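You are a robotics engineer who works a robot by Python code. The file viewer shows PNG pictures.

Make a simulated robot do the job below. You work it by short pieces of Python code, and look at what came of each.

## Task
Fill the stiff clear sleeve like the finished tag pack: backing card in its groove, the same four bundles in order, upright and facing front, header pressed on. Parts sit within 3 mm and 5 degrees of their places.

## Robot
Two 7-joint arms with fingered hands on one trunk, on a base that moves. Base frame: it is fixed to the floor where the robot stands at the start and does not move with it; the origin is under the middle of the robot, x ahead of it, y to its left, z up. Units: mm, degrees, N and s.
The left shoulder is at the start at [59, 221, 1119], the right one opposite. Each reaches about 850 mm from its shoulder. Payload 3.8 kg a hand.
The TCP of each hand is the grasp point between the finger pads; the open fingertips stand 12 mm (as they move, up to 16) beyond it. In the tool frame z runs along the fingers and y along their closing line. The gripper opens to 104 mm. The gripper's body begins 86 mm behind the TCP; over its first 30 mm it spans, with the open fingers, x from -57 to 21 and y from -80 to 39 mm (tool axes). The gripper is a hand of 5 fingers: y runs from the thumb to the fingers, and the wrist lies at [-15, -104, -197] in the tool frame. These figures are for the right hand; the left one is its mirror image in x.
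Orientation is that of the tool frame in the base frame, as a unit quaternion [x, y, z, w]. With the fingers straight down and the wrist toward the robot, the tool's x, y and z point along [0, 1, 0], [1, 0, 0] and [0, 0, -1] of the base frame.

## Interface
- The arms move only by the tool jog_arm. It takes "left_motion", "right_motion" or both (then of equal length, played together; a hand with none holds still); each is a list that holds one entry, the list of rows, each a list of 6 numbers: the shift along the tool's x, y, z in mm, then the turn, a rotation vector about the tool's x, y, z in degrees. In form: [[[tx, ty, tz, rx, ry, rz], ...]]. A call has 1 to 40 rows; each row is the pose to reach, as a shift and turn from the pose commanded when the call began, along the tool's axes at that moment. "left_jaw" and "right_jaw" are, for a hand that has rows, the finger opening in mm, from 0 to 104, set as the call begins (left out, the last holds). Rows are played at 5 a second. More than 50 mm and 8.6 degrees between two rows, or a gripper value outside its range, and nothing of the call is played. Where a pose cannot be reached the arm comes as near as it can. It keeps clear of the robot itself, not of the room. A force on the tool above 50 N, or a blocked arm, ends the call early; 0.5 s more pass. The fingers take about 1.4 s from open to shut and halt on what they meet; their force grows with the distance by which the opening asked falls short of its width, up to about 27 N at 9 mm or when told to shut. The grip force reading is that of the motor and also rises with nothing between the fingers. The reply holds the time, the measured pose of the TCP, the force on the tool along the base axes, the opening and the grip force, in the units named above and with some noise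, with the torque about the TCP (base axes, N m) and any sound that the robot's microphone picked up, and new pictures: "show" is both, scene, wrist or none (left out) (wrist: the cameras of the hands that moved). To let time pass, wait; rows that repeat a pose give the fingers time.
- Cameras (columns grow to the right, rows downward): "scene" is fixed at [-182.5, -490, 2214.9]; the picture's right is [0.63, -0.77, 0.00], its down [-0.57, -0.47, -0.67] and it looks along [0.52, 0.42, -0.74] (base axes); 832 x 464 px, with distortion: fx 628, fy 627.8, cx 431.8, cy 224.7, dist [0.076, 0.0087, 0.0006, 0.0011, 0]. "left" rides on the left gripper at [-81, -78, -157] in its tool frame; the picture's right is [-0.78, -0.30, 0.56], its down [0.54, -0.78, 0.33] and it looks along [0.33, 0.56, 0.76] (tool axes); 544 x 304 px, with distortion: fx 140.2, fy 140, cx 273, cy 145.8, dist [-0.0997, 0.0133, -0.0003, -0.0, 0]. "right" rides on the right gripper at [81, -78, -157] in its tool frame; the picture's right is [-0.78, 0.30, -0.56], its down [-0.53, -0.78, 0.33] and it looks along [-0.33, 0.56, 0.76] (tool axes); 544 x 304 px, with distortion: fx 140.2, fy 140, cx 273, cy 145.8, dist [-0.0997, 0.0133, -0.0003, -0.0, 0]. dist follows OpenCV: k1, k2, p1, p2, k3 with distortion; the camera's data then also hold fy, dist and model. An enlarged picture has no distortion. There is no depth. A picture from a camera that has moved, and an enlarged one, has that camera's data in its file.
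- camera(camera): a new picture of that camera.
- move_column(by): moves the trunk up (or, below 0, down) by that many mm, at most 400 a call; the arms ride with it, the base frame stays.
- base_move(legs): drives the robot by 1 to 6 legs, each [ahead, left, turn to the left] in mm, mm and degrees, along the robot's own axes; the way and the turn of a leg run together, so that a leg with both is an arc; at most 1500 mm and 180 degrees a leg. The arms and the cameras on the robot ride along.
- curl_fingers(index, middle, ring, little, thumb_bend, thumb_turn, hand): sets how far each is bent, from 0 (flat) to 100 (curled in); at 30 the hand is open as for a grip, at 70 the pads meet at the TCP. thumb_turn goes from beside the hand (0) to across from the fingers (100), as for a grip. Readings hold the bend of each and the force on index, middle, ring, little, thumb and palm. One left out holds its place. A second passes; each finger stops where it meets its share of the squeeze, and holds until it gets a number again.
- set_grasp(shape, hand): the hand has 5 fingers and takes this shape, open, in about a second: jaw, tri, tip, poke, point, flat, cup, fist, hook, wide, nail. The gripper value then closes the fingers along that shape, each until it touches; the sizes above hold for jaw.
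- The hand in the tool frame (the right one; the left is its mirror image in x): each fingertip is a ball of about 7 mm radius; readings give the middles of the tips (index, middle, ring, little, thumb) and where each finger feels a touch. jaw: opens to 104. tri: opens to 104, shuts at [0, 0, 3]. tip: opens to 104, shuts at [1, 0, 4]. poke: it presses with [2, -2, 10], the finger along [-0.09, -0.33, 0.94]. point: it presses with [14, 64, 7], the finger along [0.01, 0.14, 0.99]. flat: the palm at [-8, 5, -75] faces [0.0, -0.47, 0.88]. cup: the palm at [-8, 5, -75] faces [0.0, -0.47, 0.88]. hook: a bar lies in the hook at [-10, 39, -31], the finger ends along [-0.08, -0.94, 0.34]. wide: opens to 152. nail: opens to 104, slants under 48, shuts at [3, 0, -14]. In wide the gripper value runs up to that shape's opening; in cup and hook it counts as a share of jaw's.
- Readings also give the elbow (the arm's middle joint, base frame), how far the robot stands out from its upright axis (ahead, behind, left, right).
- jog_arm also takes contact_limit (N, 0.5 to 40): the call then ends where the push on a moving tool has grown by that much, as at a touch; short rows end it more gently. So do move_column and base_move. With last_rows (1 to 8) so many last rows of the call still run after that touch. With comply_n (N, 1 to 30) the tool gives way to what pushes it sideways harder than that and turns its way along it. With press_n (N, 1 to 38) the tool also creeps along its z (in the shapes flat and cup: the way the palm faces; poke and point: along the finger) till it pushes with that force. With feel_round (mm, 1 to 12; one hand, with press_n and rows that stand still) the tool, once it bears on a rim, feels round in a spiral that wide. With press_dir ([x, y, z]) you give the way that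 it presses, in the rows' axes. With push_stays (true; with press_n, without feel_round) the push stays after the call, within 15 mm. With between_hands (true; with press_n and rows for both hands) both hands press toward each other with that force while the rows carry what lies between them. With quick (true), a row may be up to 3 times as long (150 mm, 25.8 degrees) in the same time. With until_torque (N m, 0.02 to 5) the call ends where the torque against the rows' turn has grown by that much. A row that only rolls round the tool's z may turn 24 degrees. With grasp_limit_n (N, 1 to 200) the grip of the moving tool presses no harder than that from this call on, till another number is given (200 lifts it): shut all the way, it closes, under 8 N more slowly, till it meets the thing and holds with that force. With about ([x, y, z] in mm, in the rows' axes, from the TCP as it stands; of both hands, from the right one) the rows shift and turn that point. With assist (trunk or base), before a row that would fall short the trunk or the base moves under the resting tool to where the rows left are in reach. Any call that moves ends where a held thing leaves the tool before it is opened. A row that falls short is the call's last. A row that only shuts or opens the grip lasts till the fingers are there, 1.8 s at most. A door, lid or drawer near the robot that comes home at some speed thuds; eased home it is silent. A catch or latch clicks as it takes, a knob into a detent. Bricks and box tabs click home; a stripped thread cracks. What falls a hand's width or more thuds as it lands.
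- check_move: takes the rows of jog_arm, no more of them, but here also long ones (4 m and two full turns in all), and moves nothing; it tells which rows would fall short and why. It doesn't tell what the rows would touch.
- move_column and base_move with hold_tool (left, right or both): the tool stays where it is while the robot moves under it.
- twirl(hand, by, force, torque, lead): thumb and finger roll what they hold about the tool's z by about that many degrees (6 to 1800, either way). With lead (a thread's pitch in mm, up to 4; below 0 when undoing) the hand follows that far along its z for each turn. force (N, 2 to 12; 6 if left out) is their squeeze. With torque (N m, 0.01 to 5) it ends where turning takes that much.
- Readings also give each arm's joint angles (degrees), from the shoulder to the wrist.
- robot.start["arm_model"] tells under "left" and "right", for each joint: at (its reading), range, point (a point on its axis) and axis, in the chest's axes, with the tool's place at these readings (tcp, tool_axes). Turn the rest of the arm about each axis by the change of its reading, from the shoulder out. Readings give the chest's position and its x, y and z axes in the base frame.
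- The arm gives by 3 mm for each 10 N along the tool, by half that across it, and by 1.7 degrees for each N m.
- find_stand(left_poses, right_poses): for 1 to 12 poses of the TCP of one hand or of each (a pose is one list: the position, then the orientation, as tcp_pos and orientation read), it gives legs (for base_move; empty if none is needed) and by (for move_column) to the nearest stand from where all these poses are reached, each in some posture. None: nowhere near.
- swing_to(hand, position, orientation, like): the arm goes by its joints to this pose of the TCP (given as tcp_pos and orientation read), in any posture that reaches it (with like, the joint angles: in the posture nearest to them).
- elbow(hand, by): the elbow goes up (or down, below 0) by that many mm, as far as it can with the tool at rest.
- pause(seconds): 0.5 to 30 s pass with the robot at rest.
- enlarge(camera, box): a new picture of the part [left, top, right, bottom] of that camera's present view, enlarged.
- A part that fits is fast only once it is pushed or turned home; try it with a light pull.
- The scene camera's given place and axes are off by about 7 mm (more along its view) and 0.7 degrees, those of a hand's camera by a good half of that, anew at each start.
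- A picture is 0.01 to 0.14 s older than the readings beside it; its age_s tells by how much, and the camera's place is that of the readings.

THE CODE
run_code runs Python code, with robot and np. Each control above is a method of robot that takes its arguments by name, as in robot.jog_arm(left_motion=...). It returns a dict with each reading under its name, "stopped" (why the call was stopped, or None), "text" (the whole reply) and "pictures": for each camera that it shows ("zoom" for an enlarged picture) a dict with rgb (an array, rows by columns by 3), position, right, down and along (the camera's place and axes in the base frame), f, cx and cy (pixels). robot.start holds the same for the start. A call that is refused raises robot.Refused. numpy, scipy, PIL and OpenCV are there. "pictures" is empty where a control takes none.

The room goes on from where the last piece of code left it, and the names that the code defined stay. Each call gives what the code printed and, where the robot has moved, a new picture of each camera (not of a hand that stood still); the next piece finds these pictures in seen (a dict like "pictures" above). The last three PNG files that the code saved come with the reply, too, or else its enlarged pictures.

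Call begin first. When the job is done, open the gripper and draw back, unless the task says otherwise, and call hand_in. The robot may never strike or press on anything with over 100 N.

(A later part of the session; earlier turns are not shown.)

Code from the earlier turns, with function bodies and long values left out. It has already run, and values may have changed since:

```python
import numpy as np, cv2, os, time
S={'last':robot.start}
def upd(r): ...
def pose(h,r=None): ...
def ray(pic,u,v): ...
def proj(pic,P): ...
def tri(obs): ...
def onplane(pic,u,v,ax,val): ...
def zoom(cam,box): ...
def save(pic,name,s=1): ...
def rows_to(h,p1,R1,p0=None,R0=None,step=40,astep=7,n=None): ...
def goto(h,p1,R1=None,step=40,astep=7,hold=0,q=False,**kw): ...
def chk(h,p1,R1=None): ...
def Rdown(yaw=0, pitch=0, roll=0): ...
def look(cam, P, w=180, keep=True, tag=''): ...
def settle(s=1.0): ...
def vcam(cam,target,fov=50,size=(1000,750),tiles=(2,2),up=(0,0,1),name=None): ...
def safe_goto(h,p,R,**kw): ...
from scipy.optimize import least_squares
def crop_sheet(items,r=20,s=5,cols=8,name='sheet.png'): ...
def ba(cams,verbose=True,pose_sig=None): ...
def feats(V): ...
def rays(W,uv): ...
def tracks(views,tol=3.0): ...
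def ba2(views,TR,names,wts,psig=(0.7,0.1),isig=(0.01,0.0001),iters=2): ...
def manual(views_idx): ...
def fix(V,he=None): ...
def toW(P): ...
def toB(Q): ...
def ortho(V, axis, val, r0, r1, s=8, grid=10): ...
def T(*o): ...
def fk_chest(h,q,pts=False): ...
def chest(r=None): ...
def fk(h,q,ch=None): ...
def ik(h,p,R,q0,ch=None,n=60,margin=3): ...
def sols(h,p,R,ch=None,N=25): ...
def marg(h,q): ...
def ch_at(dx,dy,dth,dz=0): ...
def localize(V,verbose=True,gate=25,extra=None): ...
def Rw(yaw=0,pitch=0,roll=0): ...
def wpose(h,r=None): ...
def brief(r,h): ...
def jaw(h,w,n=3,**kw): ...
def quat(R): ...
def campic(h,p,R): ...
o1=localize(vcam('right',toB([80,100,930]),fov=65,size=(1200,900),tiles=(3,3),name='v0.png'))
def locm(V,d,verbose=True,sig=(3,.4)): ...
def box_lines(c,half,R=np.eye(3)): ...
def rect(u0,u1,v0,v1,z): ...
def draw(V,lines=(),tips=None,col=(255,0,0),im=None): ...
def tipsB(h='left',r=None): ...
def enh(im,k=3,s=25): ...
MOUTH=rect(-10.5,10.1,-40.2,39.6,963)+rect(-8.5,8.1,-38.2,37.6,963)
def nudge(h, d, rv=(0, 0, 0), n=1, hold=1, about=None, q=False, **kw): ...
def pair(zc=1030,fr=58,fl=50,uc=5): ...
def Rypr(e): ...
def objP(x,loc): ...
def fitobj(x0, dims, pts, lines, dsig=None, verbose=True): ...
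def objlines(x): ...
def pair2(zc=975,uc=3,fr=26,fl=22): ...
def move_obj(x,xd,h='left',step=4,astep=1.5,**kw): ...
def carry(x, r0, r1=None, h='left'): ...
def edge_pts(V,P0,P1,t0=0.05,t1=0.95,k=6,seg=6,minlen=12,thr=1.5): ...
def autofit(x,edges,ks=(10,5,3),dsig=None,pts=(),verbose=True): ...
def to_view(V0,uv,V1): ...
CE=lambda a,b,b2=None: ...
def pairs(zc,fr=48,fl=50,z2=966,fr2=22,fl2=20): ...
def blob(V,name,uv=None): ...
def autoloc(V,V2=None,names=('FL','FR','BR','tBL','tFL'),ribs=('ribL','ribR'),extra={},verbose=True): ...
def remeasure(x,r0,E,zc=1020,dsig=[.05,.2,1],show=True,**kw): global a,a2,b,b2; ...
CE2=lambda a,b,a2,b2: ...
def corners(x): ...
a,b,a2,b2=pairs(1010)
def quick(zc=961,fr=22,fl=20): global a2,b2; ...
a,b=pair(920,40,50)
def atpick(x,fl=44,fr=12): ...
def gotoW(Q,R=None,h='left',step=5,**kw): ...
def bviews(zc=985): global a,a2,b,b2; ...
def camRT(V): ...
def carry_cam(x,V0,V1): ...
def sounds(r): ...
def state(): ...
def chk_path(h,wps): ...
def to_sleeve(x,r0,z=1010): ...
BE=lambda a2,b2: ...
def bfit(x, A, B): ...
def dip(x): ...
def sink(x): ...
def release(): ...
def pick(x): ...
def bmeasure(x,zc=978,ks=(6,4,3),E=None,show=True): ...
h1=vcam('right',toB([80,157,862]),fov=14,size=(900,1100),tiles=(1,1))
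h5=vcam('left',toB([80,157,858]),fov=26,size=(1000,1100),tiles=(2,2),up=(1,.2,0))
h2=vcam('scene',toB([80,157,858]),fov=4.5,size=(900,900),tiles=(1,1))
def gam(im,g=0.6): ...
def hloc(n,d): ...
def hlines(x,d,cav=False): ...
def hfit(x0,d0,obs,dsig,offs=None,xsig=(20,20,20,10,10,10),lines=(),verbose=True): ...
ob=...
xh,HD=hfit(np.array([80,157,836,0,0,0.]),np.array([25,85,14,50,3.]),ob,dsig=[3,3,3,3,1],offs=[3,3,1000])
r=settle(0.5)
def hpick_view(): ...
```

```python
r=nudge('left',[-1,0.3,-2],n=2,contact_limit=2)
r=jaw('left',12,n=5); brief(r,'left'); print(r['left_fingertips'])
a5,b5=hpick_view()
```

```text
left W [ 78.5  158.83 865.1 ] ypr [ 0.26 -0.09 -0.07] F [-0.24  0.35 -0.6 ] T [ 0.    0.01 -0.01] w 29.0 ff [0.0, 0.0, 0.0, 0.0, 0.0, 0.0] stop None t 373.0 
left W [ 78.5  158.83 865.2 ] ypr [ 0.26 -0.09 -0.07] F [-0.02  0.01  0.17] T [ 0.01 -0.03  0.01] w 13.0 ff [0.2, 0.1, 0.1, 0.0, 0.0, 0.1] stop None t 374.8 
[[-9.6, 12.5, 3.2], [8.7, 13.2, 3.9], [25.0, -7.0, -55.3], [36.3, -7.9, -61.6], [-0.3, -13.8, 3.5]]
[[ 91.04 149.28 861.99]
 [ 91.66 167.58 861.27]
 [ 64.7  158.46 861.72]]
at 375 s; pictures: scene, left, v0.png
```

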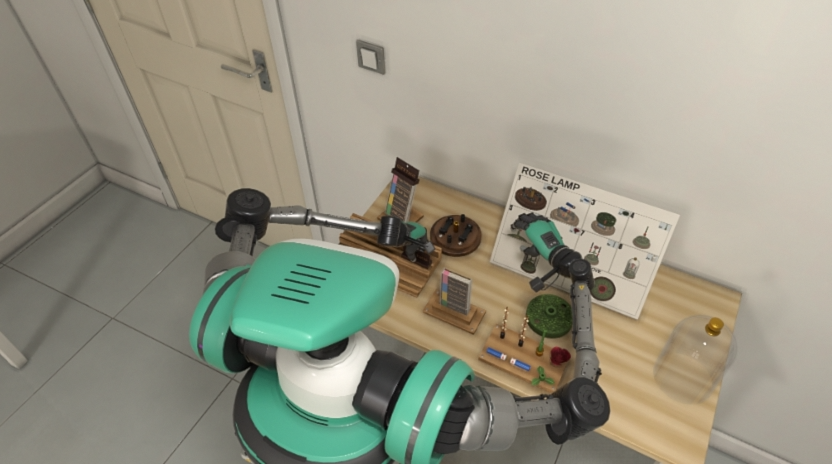

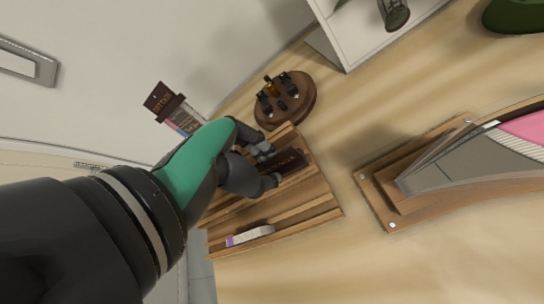

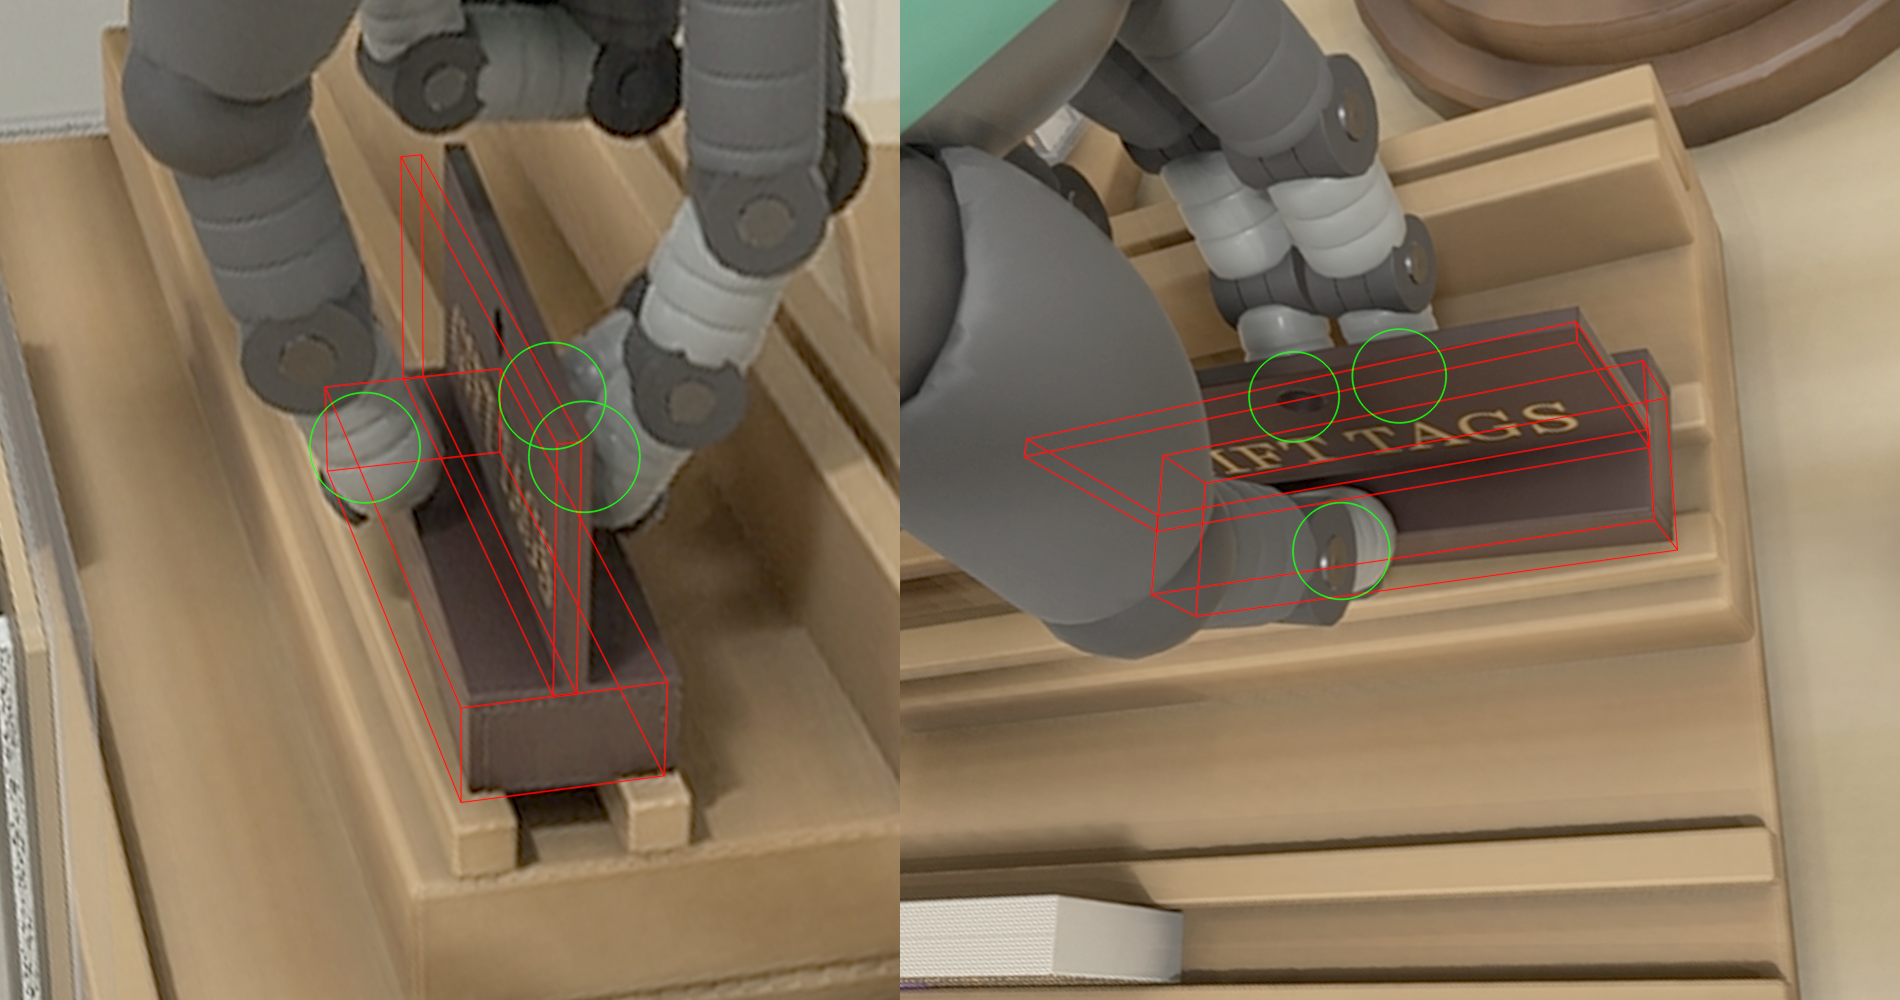

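```python
print(S['last']['left_touch'])
c1=vcam('right',toB([80,158,856]),fov=9,size=(900,900),tiles=(1,1)); c1['Pv']=o1['Pv']
c2=vcam('scene',toB([78,163,856]),fov=3.6,size=(900,900),tiles=(1,1))
save(gam(np.hstack([c1['rgb'],c2['rgb']])),'v0.png')
```

```text
[[-10.0, 3.9, 3.5], [9.5, 4.8, 4.0], None, None, [0.7, -6.8, 2.9]]
at 375 s; pictures: v0.png
```

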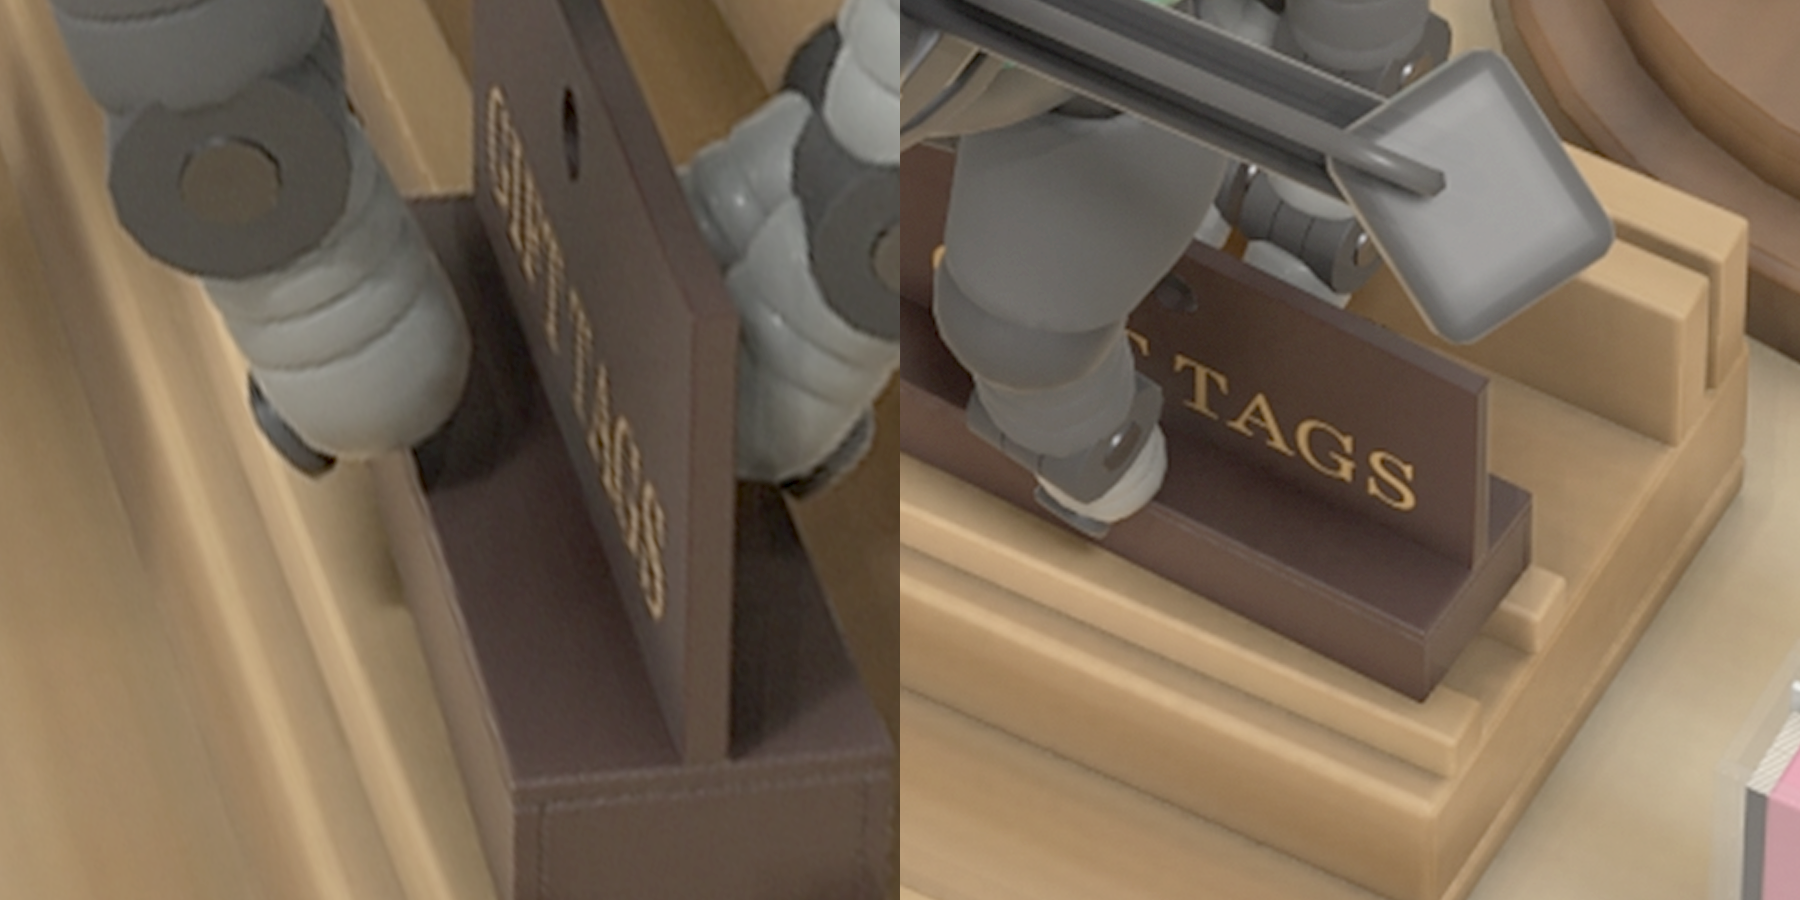

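```python
r=robot.pause(seconds=0.5); print(r.get('left_touch'), r['left_finger forces']); upd(r)
ob=[(a5,dict(cFRb=(471,793),cBRb=(678,771),cFRt=(469,694),cBRt=(682,678),fFRt=(568,433),fBRt=(592,431),fFLt=(444,146),fBLt=(465,144))),
    (b5,dict(cFRb=(777,535),cFRt=(756,505),cBRt=(748,349),fFRt=(680,328),fBRt=(678,307)))]
xh,_=hfit(xh,HD,ob,dsig=[.01]*5,offs=[3,3])
tq=toW(pose('left')[0]); print(tq)
```

```text
None [0.1, 0.0, 0.0, 0.0, 0.1, 0.1]
x [ 83.55 156.8  836.57  -3.44  -0.18  -0.56] dims [25.26 84.95 13.42 47.24  2.86] offs [ 0.07 -3.25 -0.06 -1.51] 
 sd [0.34 0.36 0.38 0.09 0.12 0.09 0.01 0.01 0.01 0.01 0.01] 
 res [ 0.4 -1.8 -0.3 -0.6  1.9  2.3 -1.2 -1.9 -0.4  0.7  0.3  0.6 -0.2  0.3 -0.4  0.8 -0.4  2.5 -3.   2.2  3.1 -2.8 -0.9 -0.9  1.3 -0.7]
[ 78.6  158.81 865.2 ]
at 375 s; pictures: scene
```

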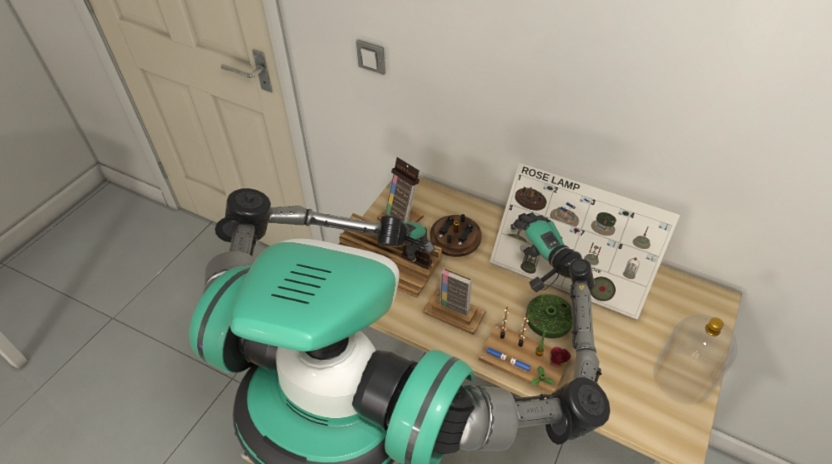

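```python
r=nudge('left',[2,-0.5,3.5],n=2,contact_limit=2)
tq=toW(pose('left')[0])
r=nudge('left',np.array([82.6,157.6,868.5])-tq,n=2,contact_limit=2); r=settle(0.5); brief(r,'left')
r=jaw('left',0,n=8,grasp_limit_n=12); r=settle(0.5); brief(r,'left'); print(r['left_fingertips'],r.get('left_touch'))
a5,b5=hpick_view()
```

```text
left W [ 82.03 159.14 868.3 ] ypr [ 0.26 -0.09 -0.07] F [-0.22  0.45 -1.2 ] T [ 0.02 -0.05  0.02] w 12.7 ff [0.0, 0.0, 0.0, 0.1, 0.0, 0.1] stop None t 376.3 
left W [ 82.97 157.73 868.4 ] ypr [ 0.26 -0.09 -0.07] F [-1.    0.61  0.4 ] T [0.01 0.03 0.03] w 12.7 ff [0.1, 0.1, 0.0, 0.0, 0.1, 0.0] stop None t 377.1 
left W [ 82.99 157.82 868.4 ] ypr [ 0.26 -0.09 -0.07] F [0.12 0.12 0.13] T [ 0.02  0.03 -0.02] w 12.7 ff [0.0, 0.0, 0.0, 0.0, 0.0, 0.0] stop None t 377.6 
left W [ 83.01 157.92 868.4 ] ypr [ 0.26 -0.09 -0.07] F [ 0.03  0.21 -0.21] T [-0.02 -0.02 -0.03] w 0.0 ff [6.1, 5.0, 0.0, 0.0, 10.8, 0.0] stop None t 380.6 
[[-8.7, 4.1, 3.6], [7.8, 5.9, 4.1], [25.4, -4.6, -66.5], [37.5, -5.1, -70.8], [0.2, -7.5, 1.9]] [[-7.8, -1.1, 4.1], [8.9, 0.8, 4.1], None, None, [0.0, -3.4, 3.1]]
[[ 87.15 149.24 864.8 ]
 [ 88.87 165.74 864.28]
 [ 75.51 158.09 866.51]]
at 381 s; pictures: scene, left, v0.png
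```

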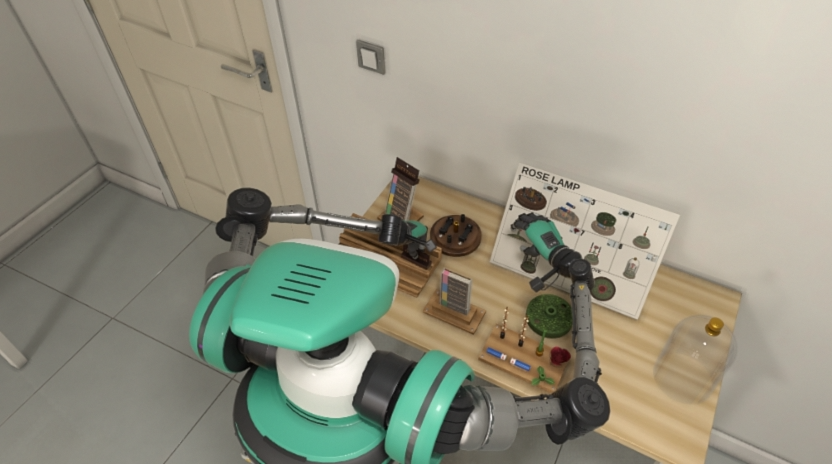

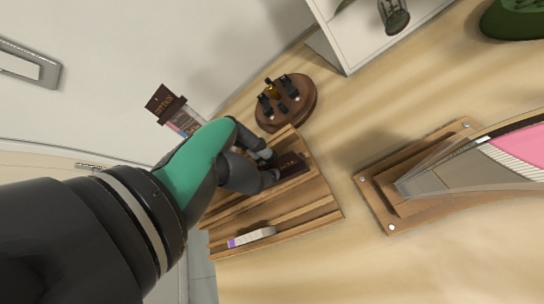

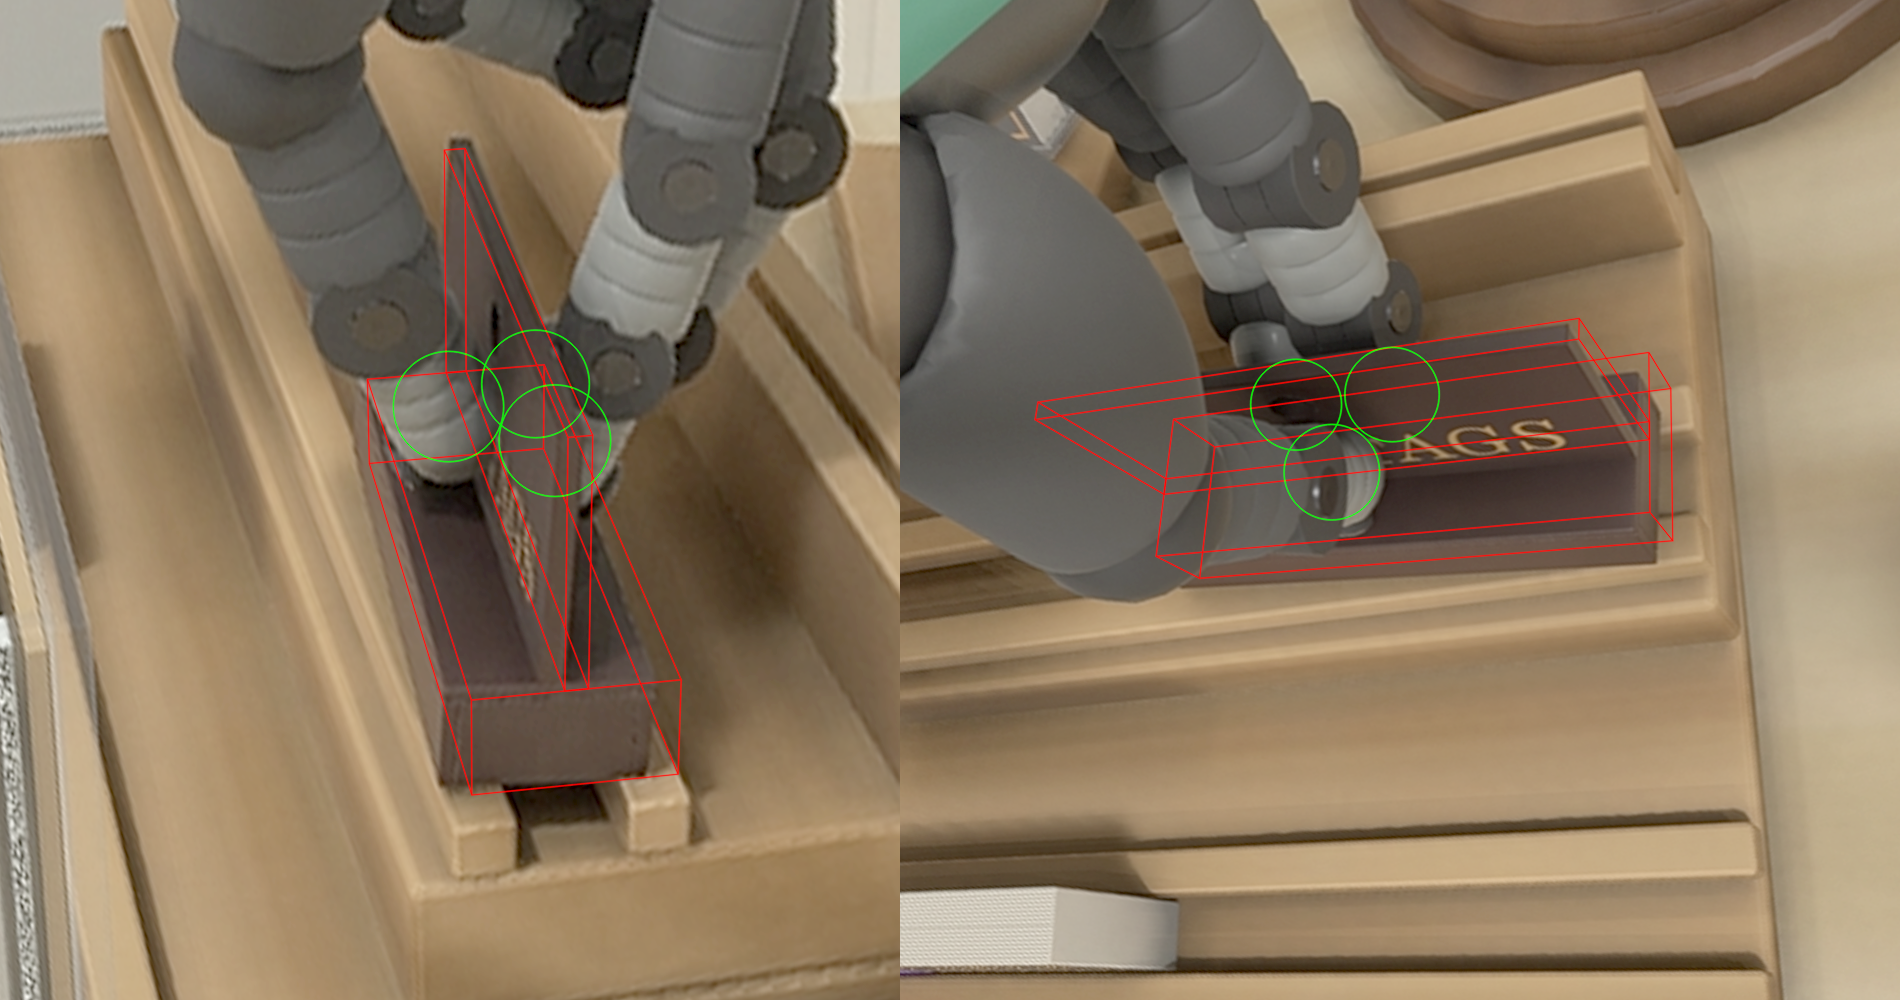

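```python
ob=[(a5,dict(cFRb=(441,783),cBRb=(648,773),cFRt=(441,685),cBRt=(656,680),fFRt=(553,426),fBRt=(578,426),fFLt=(450,139),fBLt=(472,138))),
    (b5,dict(cFRb=(757,562),cFRt=(737,526),cBRt=(738,372),fFRt=(670,343),fBRt=(669,323)))]
xh,_=hfit(xh,HD,ob,dsig=[.01]*5,offs=[3,3])
r0=dict(S['last'])
r=nudge('left',[0,0,30],n=6,contact_limit=4); assert r['stopped'] is None
r=safe_goto('left',toB([62,140,1030]),Rw(3,0,0),step=20)
r=safe_goto('left',toB([0,0,1032]),Rw(5,0,0),step=20)
r=gotoW([1,1,1020],Rw(5,0,0)); r=settle(1.5); brief(r,'left'); print(r['left_fingertips'],r.get('left_touch'))
xh=carry(xh,r0); print(xh)
def hviews(zc=985):
    global a,b,a2,b2
    pv=b.get('Pv',np.zeros(6))
    a2=vcam('right',toB([0,0,zc]),fov=22,size=(800,1100),tiles=(1,2)); a2['Pv']=o1['Pv']
    b=vcam('left',toB([-5,0,zc-30]),fov=60,size=(1100,1000),tiles=(2,2),up=(1,.2,0)); b['Pv']=pv
    b2=vcam('left',toB([-2,-5,zc]),fov=34,size=(1100,1100),tiles=(2,2),up=(1,.2,0)); b2['Pv']=pv
    a=a2
hviews(990); print(autoloc(b,b2,names=('FL','FR','BR','tBL'),ribs=()))
save(gam(np.hstack([draw(a2,hlines(xh,HD)+MOUTH),draw(b2,hlines(xh,HD)+MOUTH)])),'v0.png'); save(gam(np.hstack([a2['rgb'],b2['rgb']])),'v1.png')
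```

```text
x [ 81.13 157.12 838.36  -5.14   2.57  -0.35] dims [25.26 84.95 13.42 47.24  2.86] offs [-1.22  2.57 -6.71  1.26] 
 sd [0.34 0.36 0.37 0.09 0.12 0.09 0.01 0.01 0.01 0.01 0.01] 
 res [-2.1 -1.2 -1.1 -0.1  2.5  1.3 -1.  -1.9  1.1  1.5  1.1  0.9  0.4 -0.8 -0.8 -0.1  1.5 -1.4 -1.6  2.6  3.7 -3.3 -2.5  1.2 -0.2  0.7]
left W [ 82.68 157.78 898.1 ] ypr [ 0.26 -0.09 -0.07] F [0.59 0.39 0.1 ] T [-0.   -0.02  0.04] w 0.0 ff [5.8, 5.1, 0.0, 0.0, 10.9, 0.0] stop None t 382.3 
left W [  61.66  139.46 1029.9 ] ypr [2.46 0.15 0.55] F [ 0.31 -0.98 -1.  ] T [0.01 0.02 0.  ] w 0.0 ff [5.3, 4.8, 0.0, 0.0, 10.1, 0.1] stop None t 384.2 
left W [  -0.9    -0.46 1031.8 ] ypr [ 5.16 -0.3  -0.37] F [ 0.12 -0.43 -0.4 ] T [-0.01 -0.02 -0.02] w 0.0 ff [5.3, 4.9, 0.1, 0.1, 10.1, 0.1] stop None t 386.3 
left W [   1.14    0.05 1021.5 ] ypr [ 5.07  0.16 -0.02] F [ 0.35  0.24 -1.3 ] T [ 0.05 -0.03  0.  ] w 0.0 ff [5.3, 5.0, 0.0, 0.0, 10.2, 0.1] stop None t 387.1 
left W [   0.97    0.18 1021.6 ] ypr [ 5.07  0.16 -0.02] F [-0.23  0.14 -0.04] T [ 0.02 -0.02 -0.03] w 0.0 ff [5.3, 4.8, 0.0, 0.0, 10.2, 0.1] stop None t 388.6 
[[-8.7, 4.1, 3.6], [7.8, 5.9, 4.1], [25.4, -4.6, -66.5], [37.5, -5.1, -70.8], [0.5, -8.2, 3.1]] [[-8.7, -1.0, 4.1], [9.2, 1.2, 3.2], None, None, [-1.5, -2.4, 2.4]]
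[ -0.72  -0.73 991.55  -0.32   2.32  -0.28]
locm left dP(W) [ 0.22  0.08 -0.61] dR(W) [-0.05  0.03 -0.02] {'FL': [0.0, 0.3], 'FR': [-1.0, -0.6], 'BR': [0.9, 0.2], 'tBL': [0.0, -0.0]}
{'FL': array([527.56, 649.31]), 'FR': array([861.3, 638.3]), 'BR': array([848.4 , 474.38]), 'tBL': array([1021.26,  531.97])}
at 389 s; pictures: scene, left, v0.png, v1.png
```

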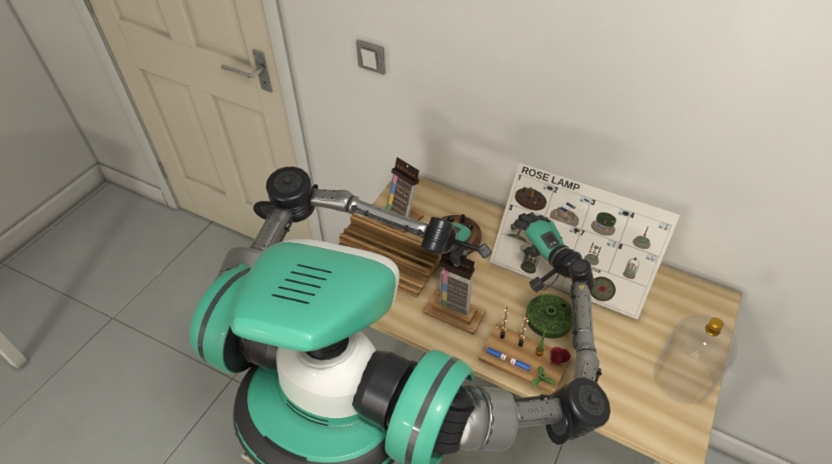

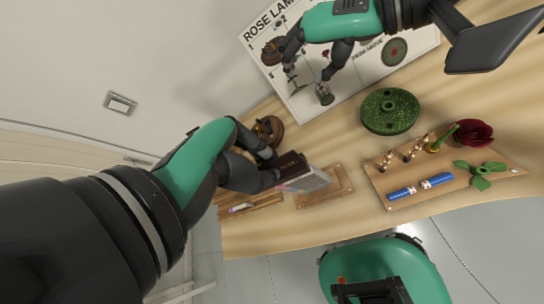

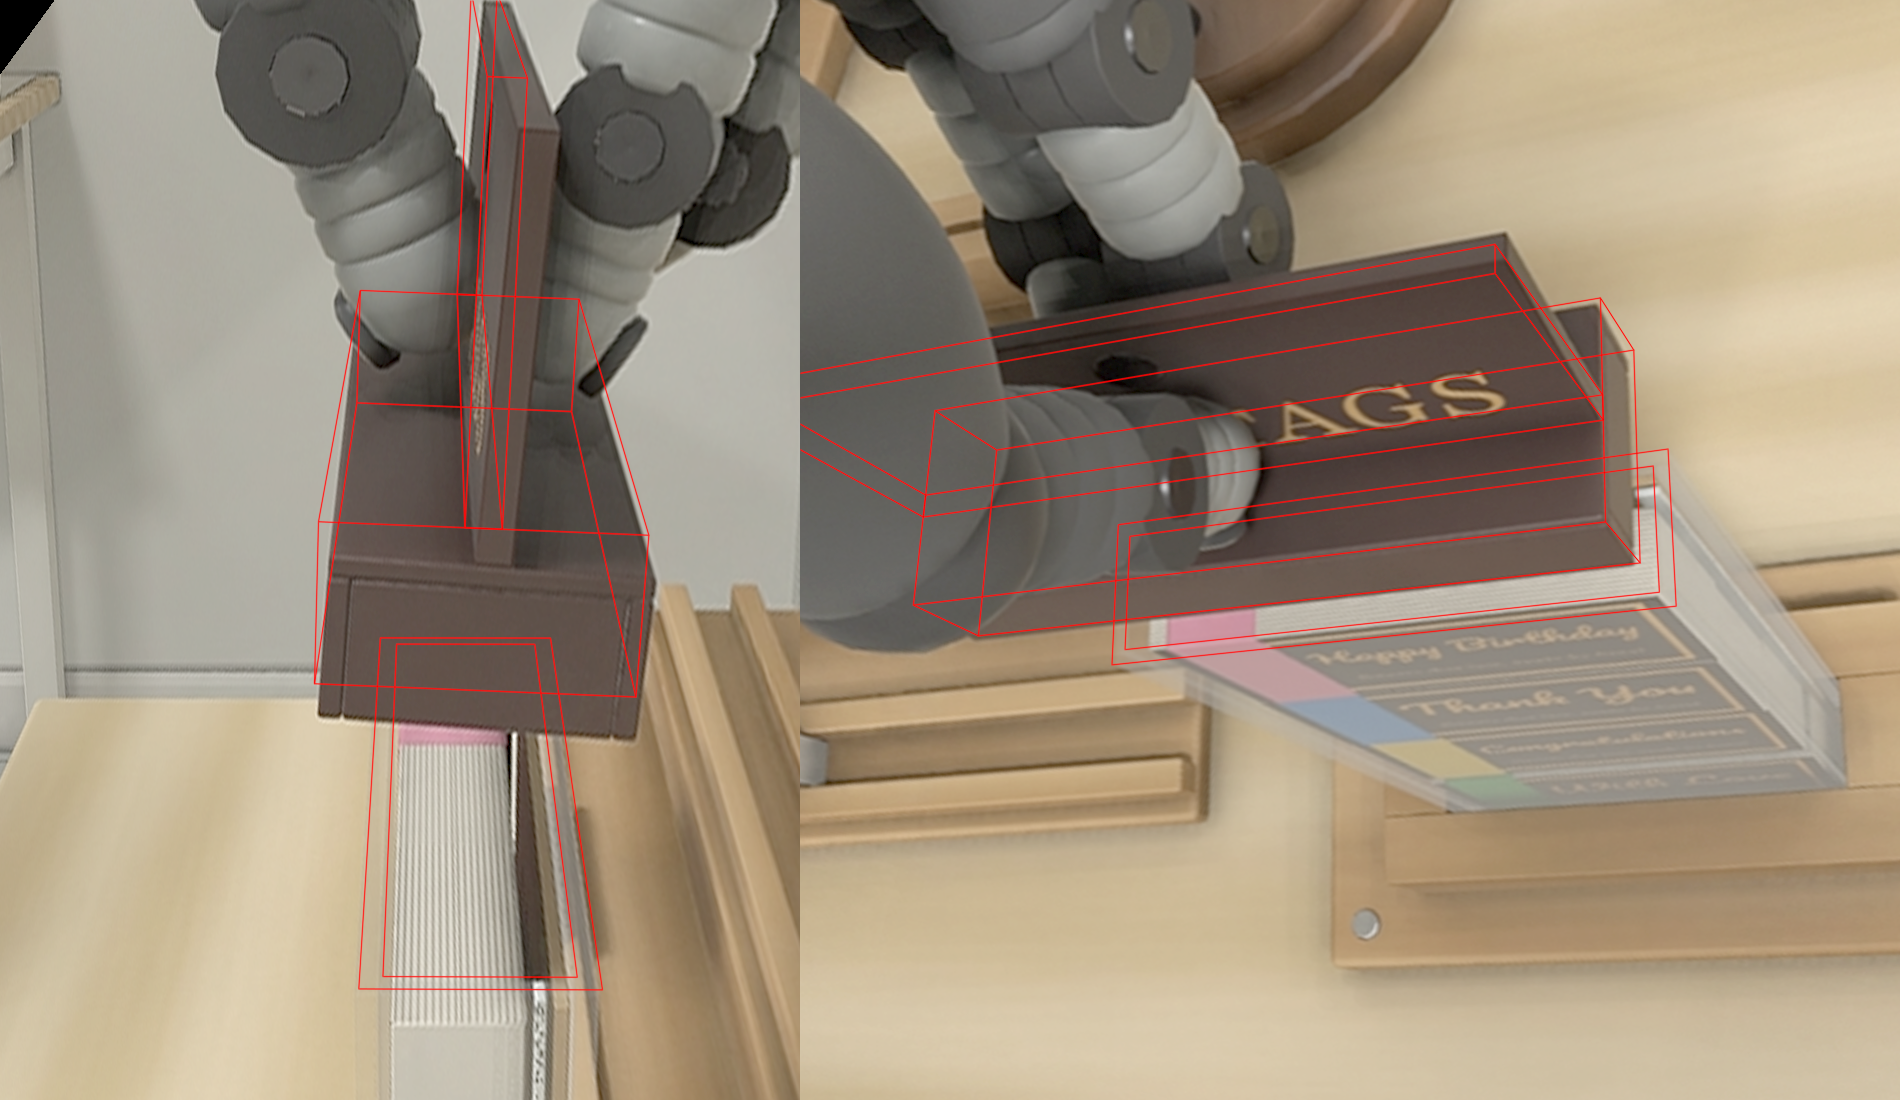

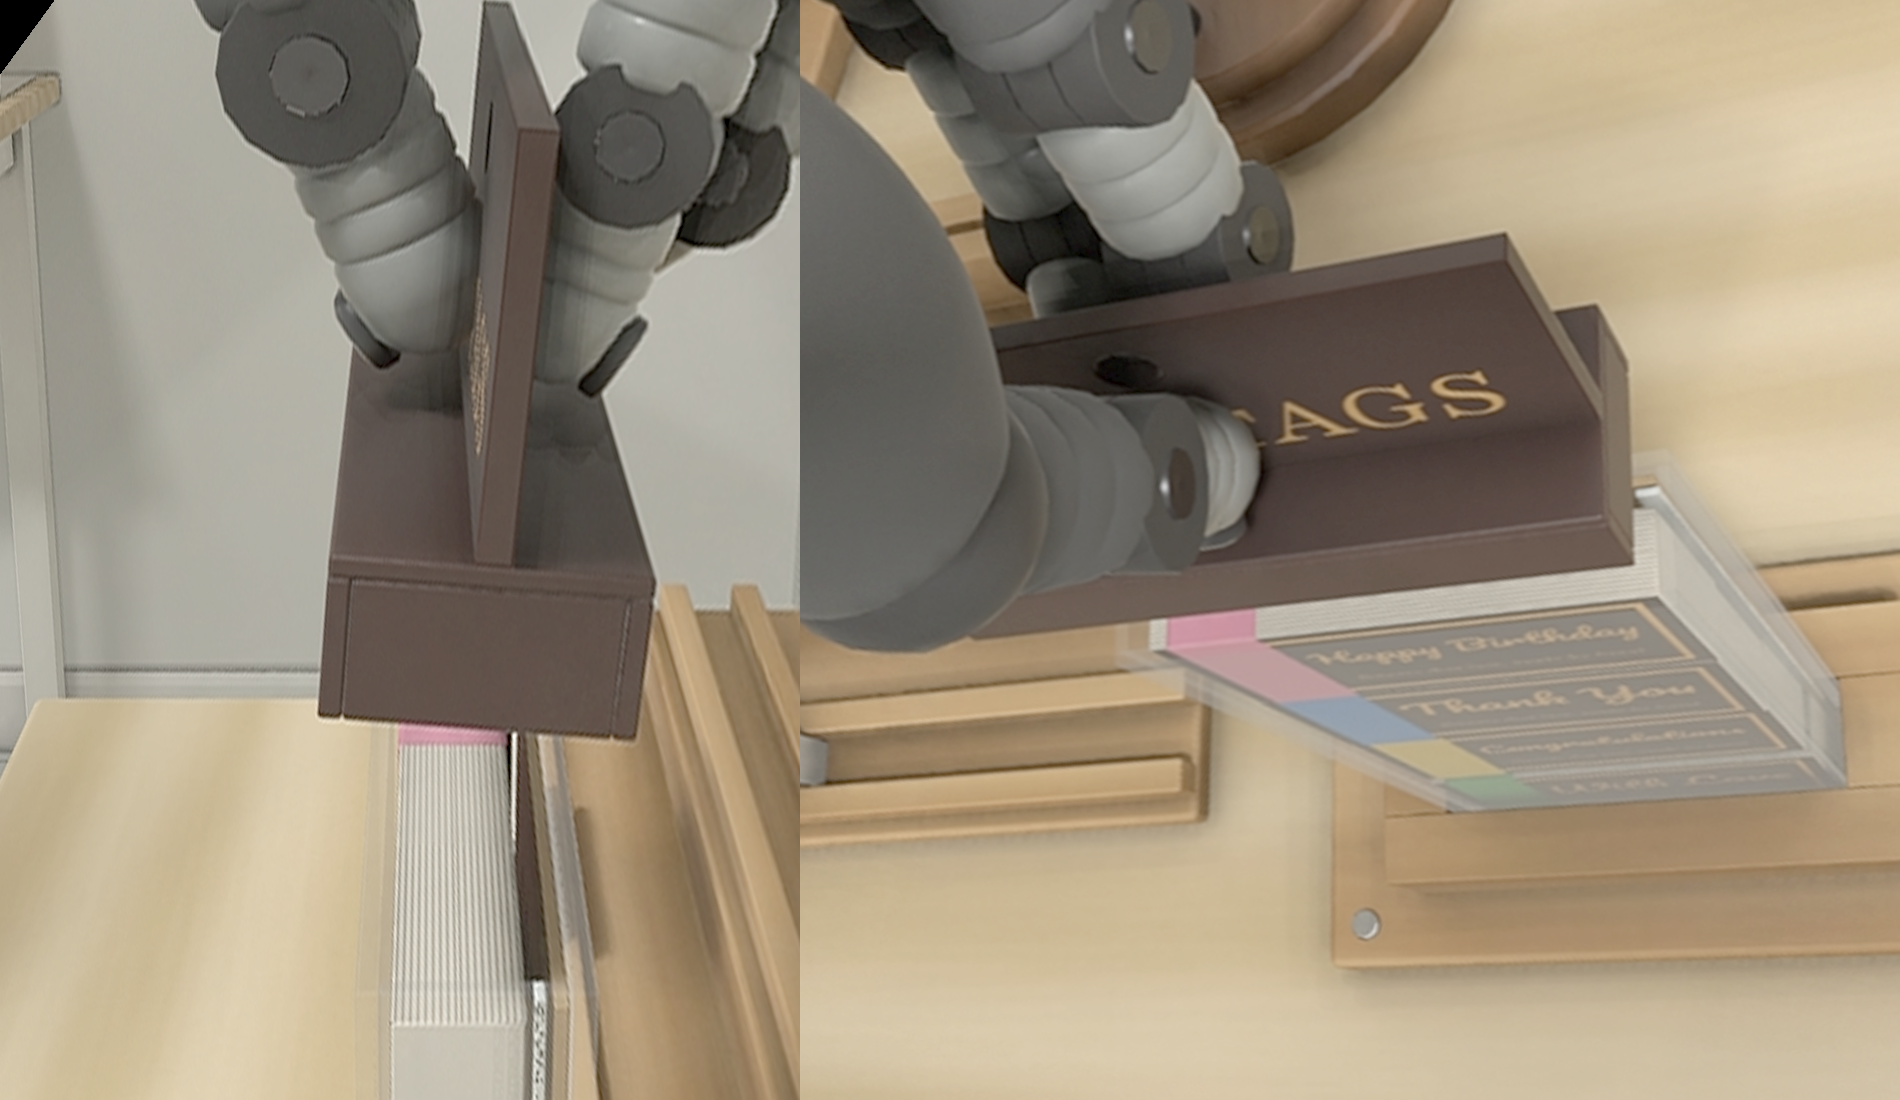

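```python
ob=[(a2,dict(cFRb=(318,716),cBRb=(636,739),cFRt=(330,555),cBRt=(657,577),fFRt=(519,127),fBRt=(559,130),fFLt=(483,1),fBLt=(509,2),fFRb=(475,563),fBRb=(513,566))),
    (b2,dict(cFRb=(833,563),cFRt=(803,516),cBRt=(797,305),fFRt=(707,262),fBRt=(706,233),fFRb=(802,420),cFLb=(176,639)))]
xh,HD2=hfit(xh,HD,ob,dsig=[.2,.2,.2,.2,.1])
print(MOUTH)
im=a2['rgb'][930:1100,320:660]; im=cv2.resize(im,None,fx=5,fy=5,interpolation=cv2.INTER_CUBIC)
save(im,'v1.png')
save(gam(np.hstack([draw(a2,hlines(xh,HD2)+MOUTH),draw(b2,hlines(xh,HD2)+MOUTH)])),'v0.png')
```

```text
x [ -0.8    0.49 989.09   0.48   4.74   1.45] dims [25.17 84.6  13.84 47.53  2.87] offs [-0.  0. -0. -0.] 
 sd [0.05 0.07 0.06 0.05 0.07 0.05 0.06 0.13 0.07 0.07 0.05] 
 res [ 3.7 -1.7  0.  -1.4  3.4 -2.4  0.3  0.2  1.3 -0.9  1.2 -0.7  0.8 -0.6  0.8  0.6  2.1  0.5  1.   0.3  2.9  4.3  1.3  4.3  1.8  0.7 -0.1  2.3  0.8  3.5 -0.2
  2.6 -1.1  2.2]
[(array([-10.5, -40.2, 963. ]), array([ 10.1, -40.2, 963. ])), (array([ 10.1, -40.2, 963. ]), array([ 10.1,  39.6, 963. ])), (array([ 10.1,  39.6, 963. ]), array([-10.5,  39.6, 963. ])), (array([-10.5,  39.6, 963. ]), array([-10.5, -40.2, 963. ])), (array([ -8.5, -38.2, 963. ]), array([  8.1, -38.2, 963. ])), (array([  8.1, -38.2, 963. ]), array([  8.1,  37.6, 963. ])), (array([  8.1,  37.6, 963. ]), array([ -8.5,  37.6, 963. ])), (array([ -8.5,  37.6, 963. ]), array([ -8.5, -38.2, 963. ]))]
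at 389 s; pictures: v1.png, v0.png
```

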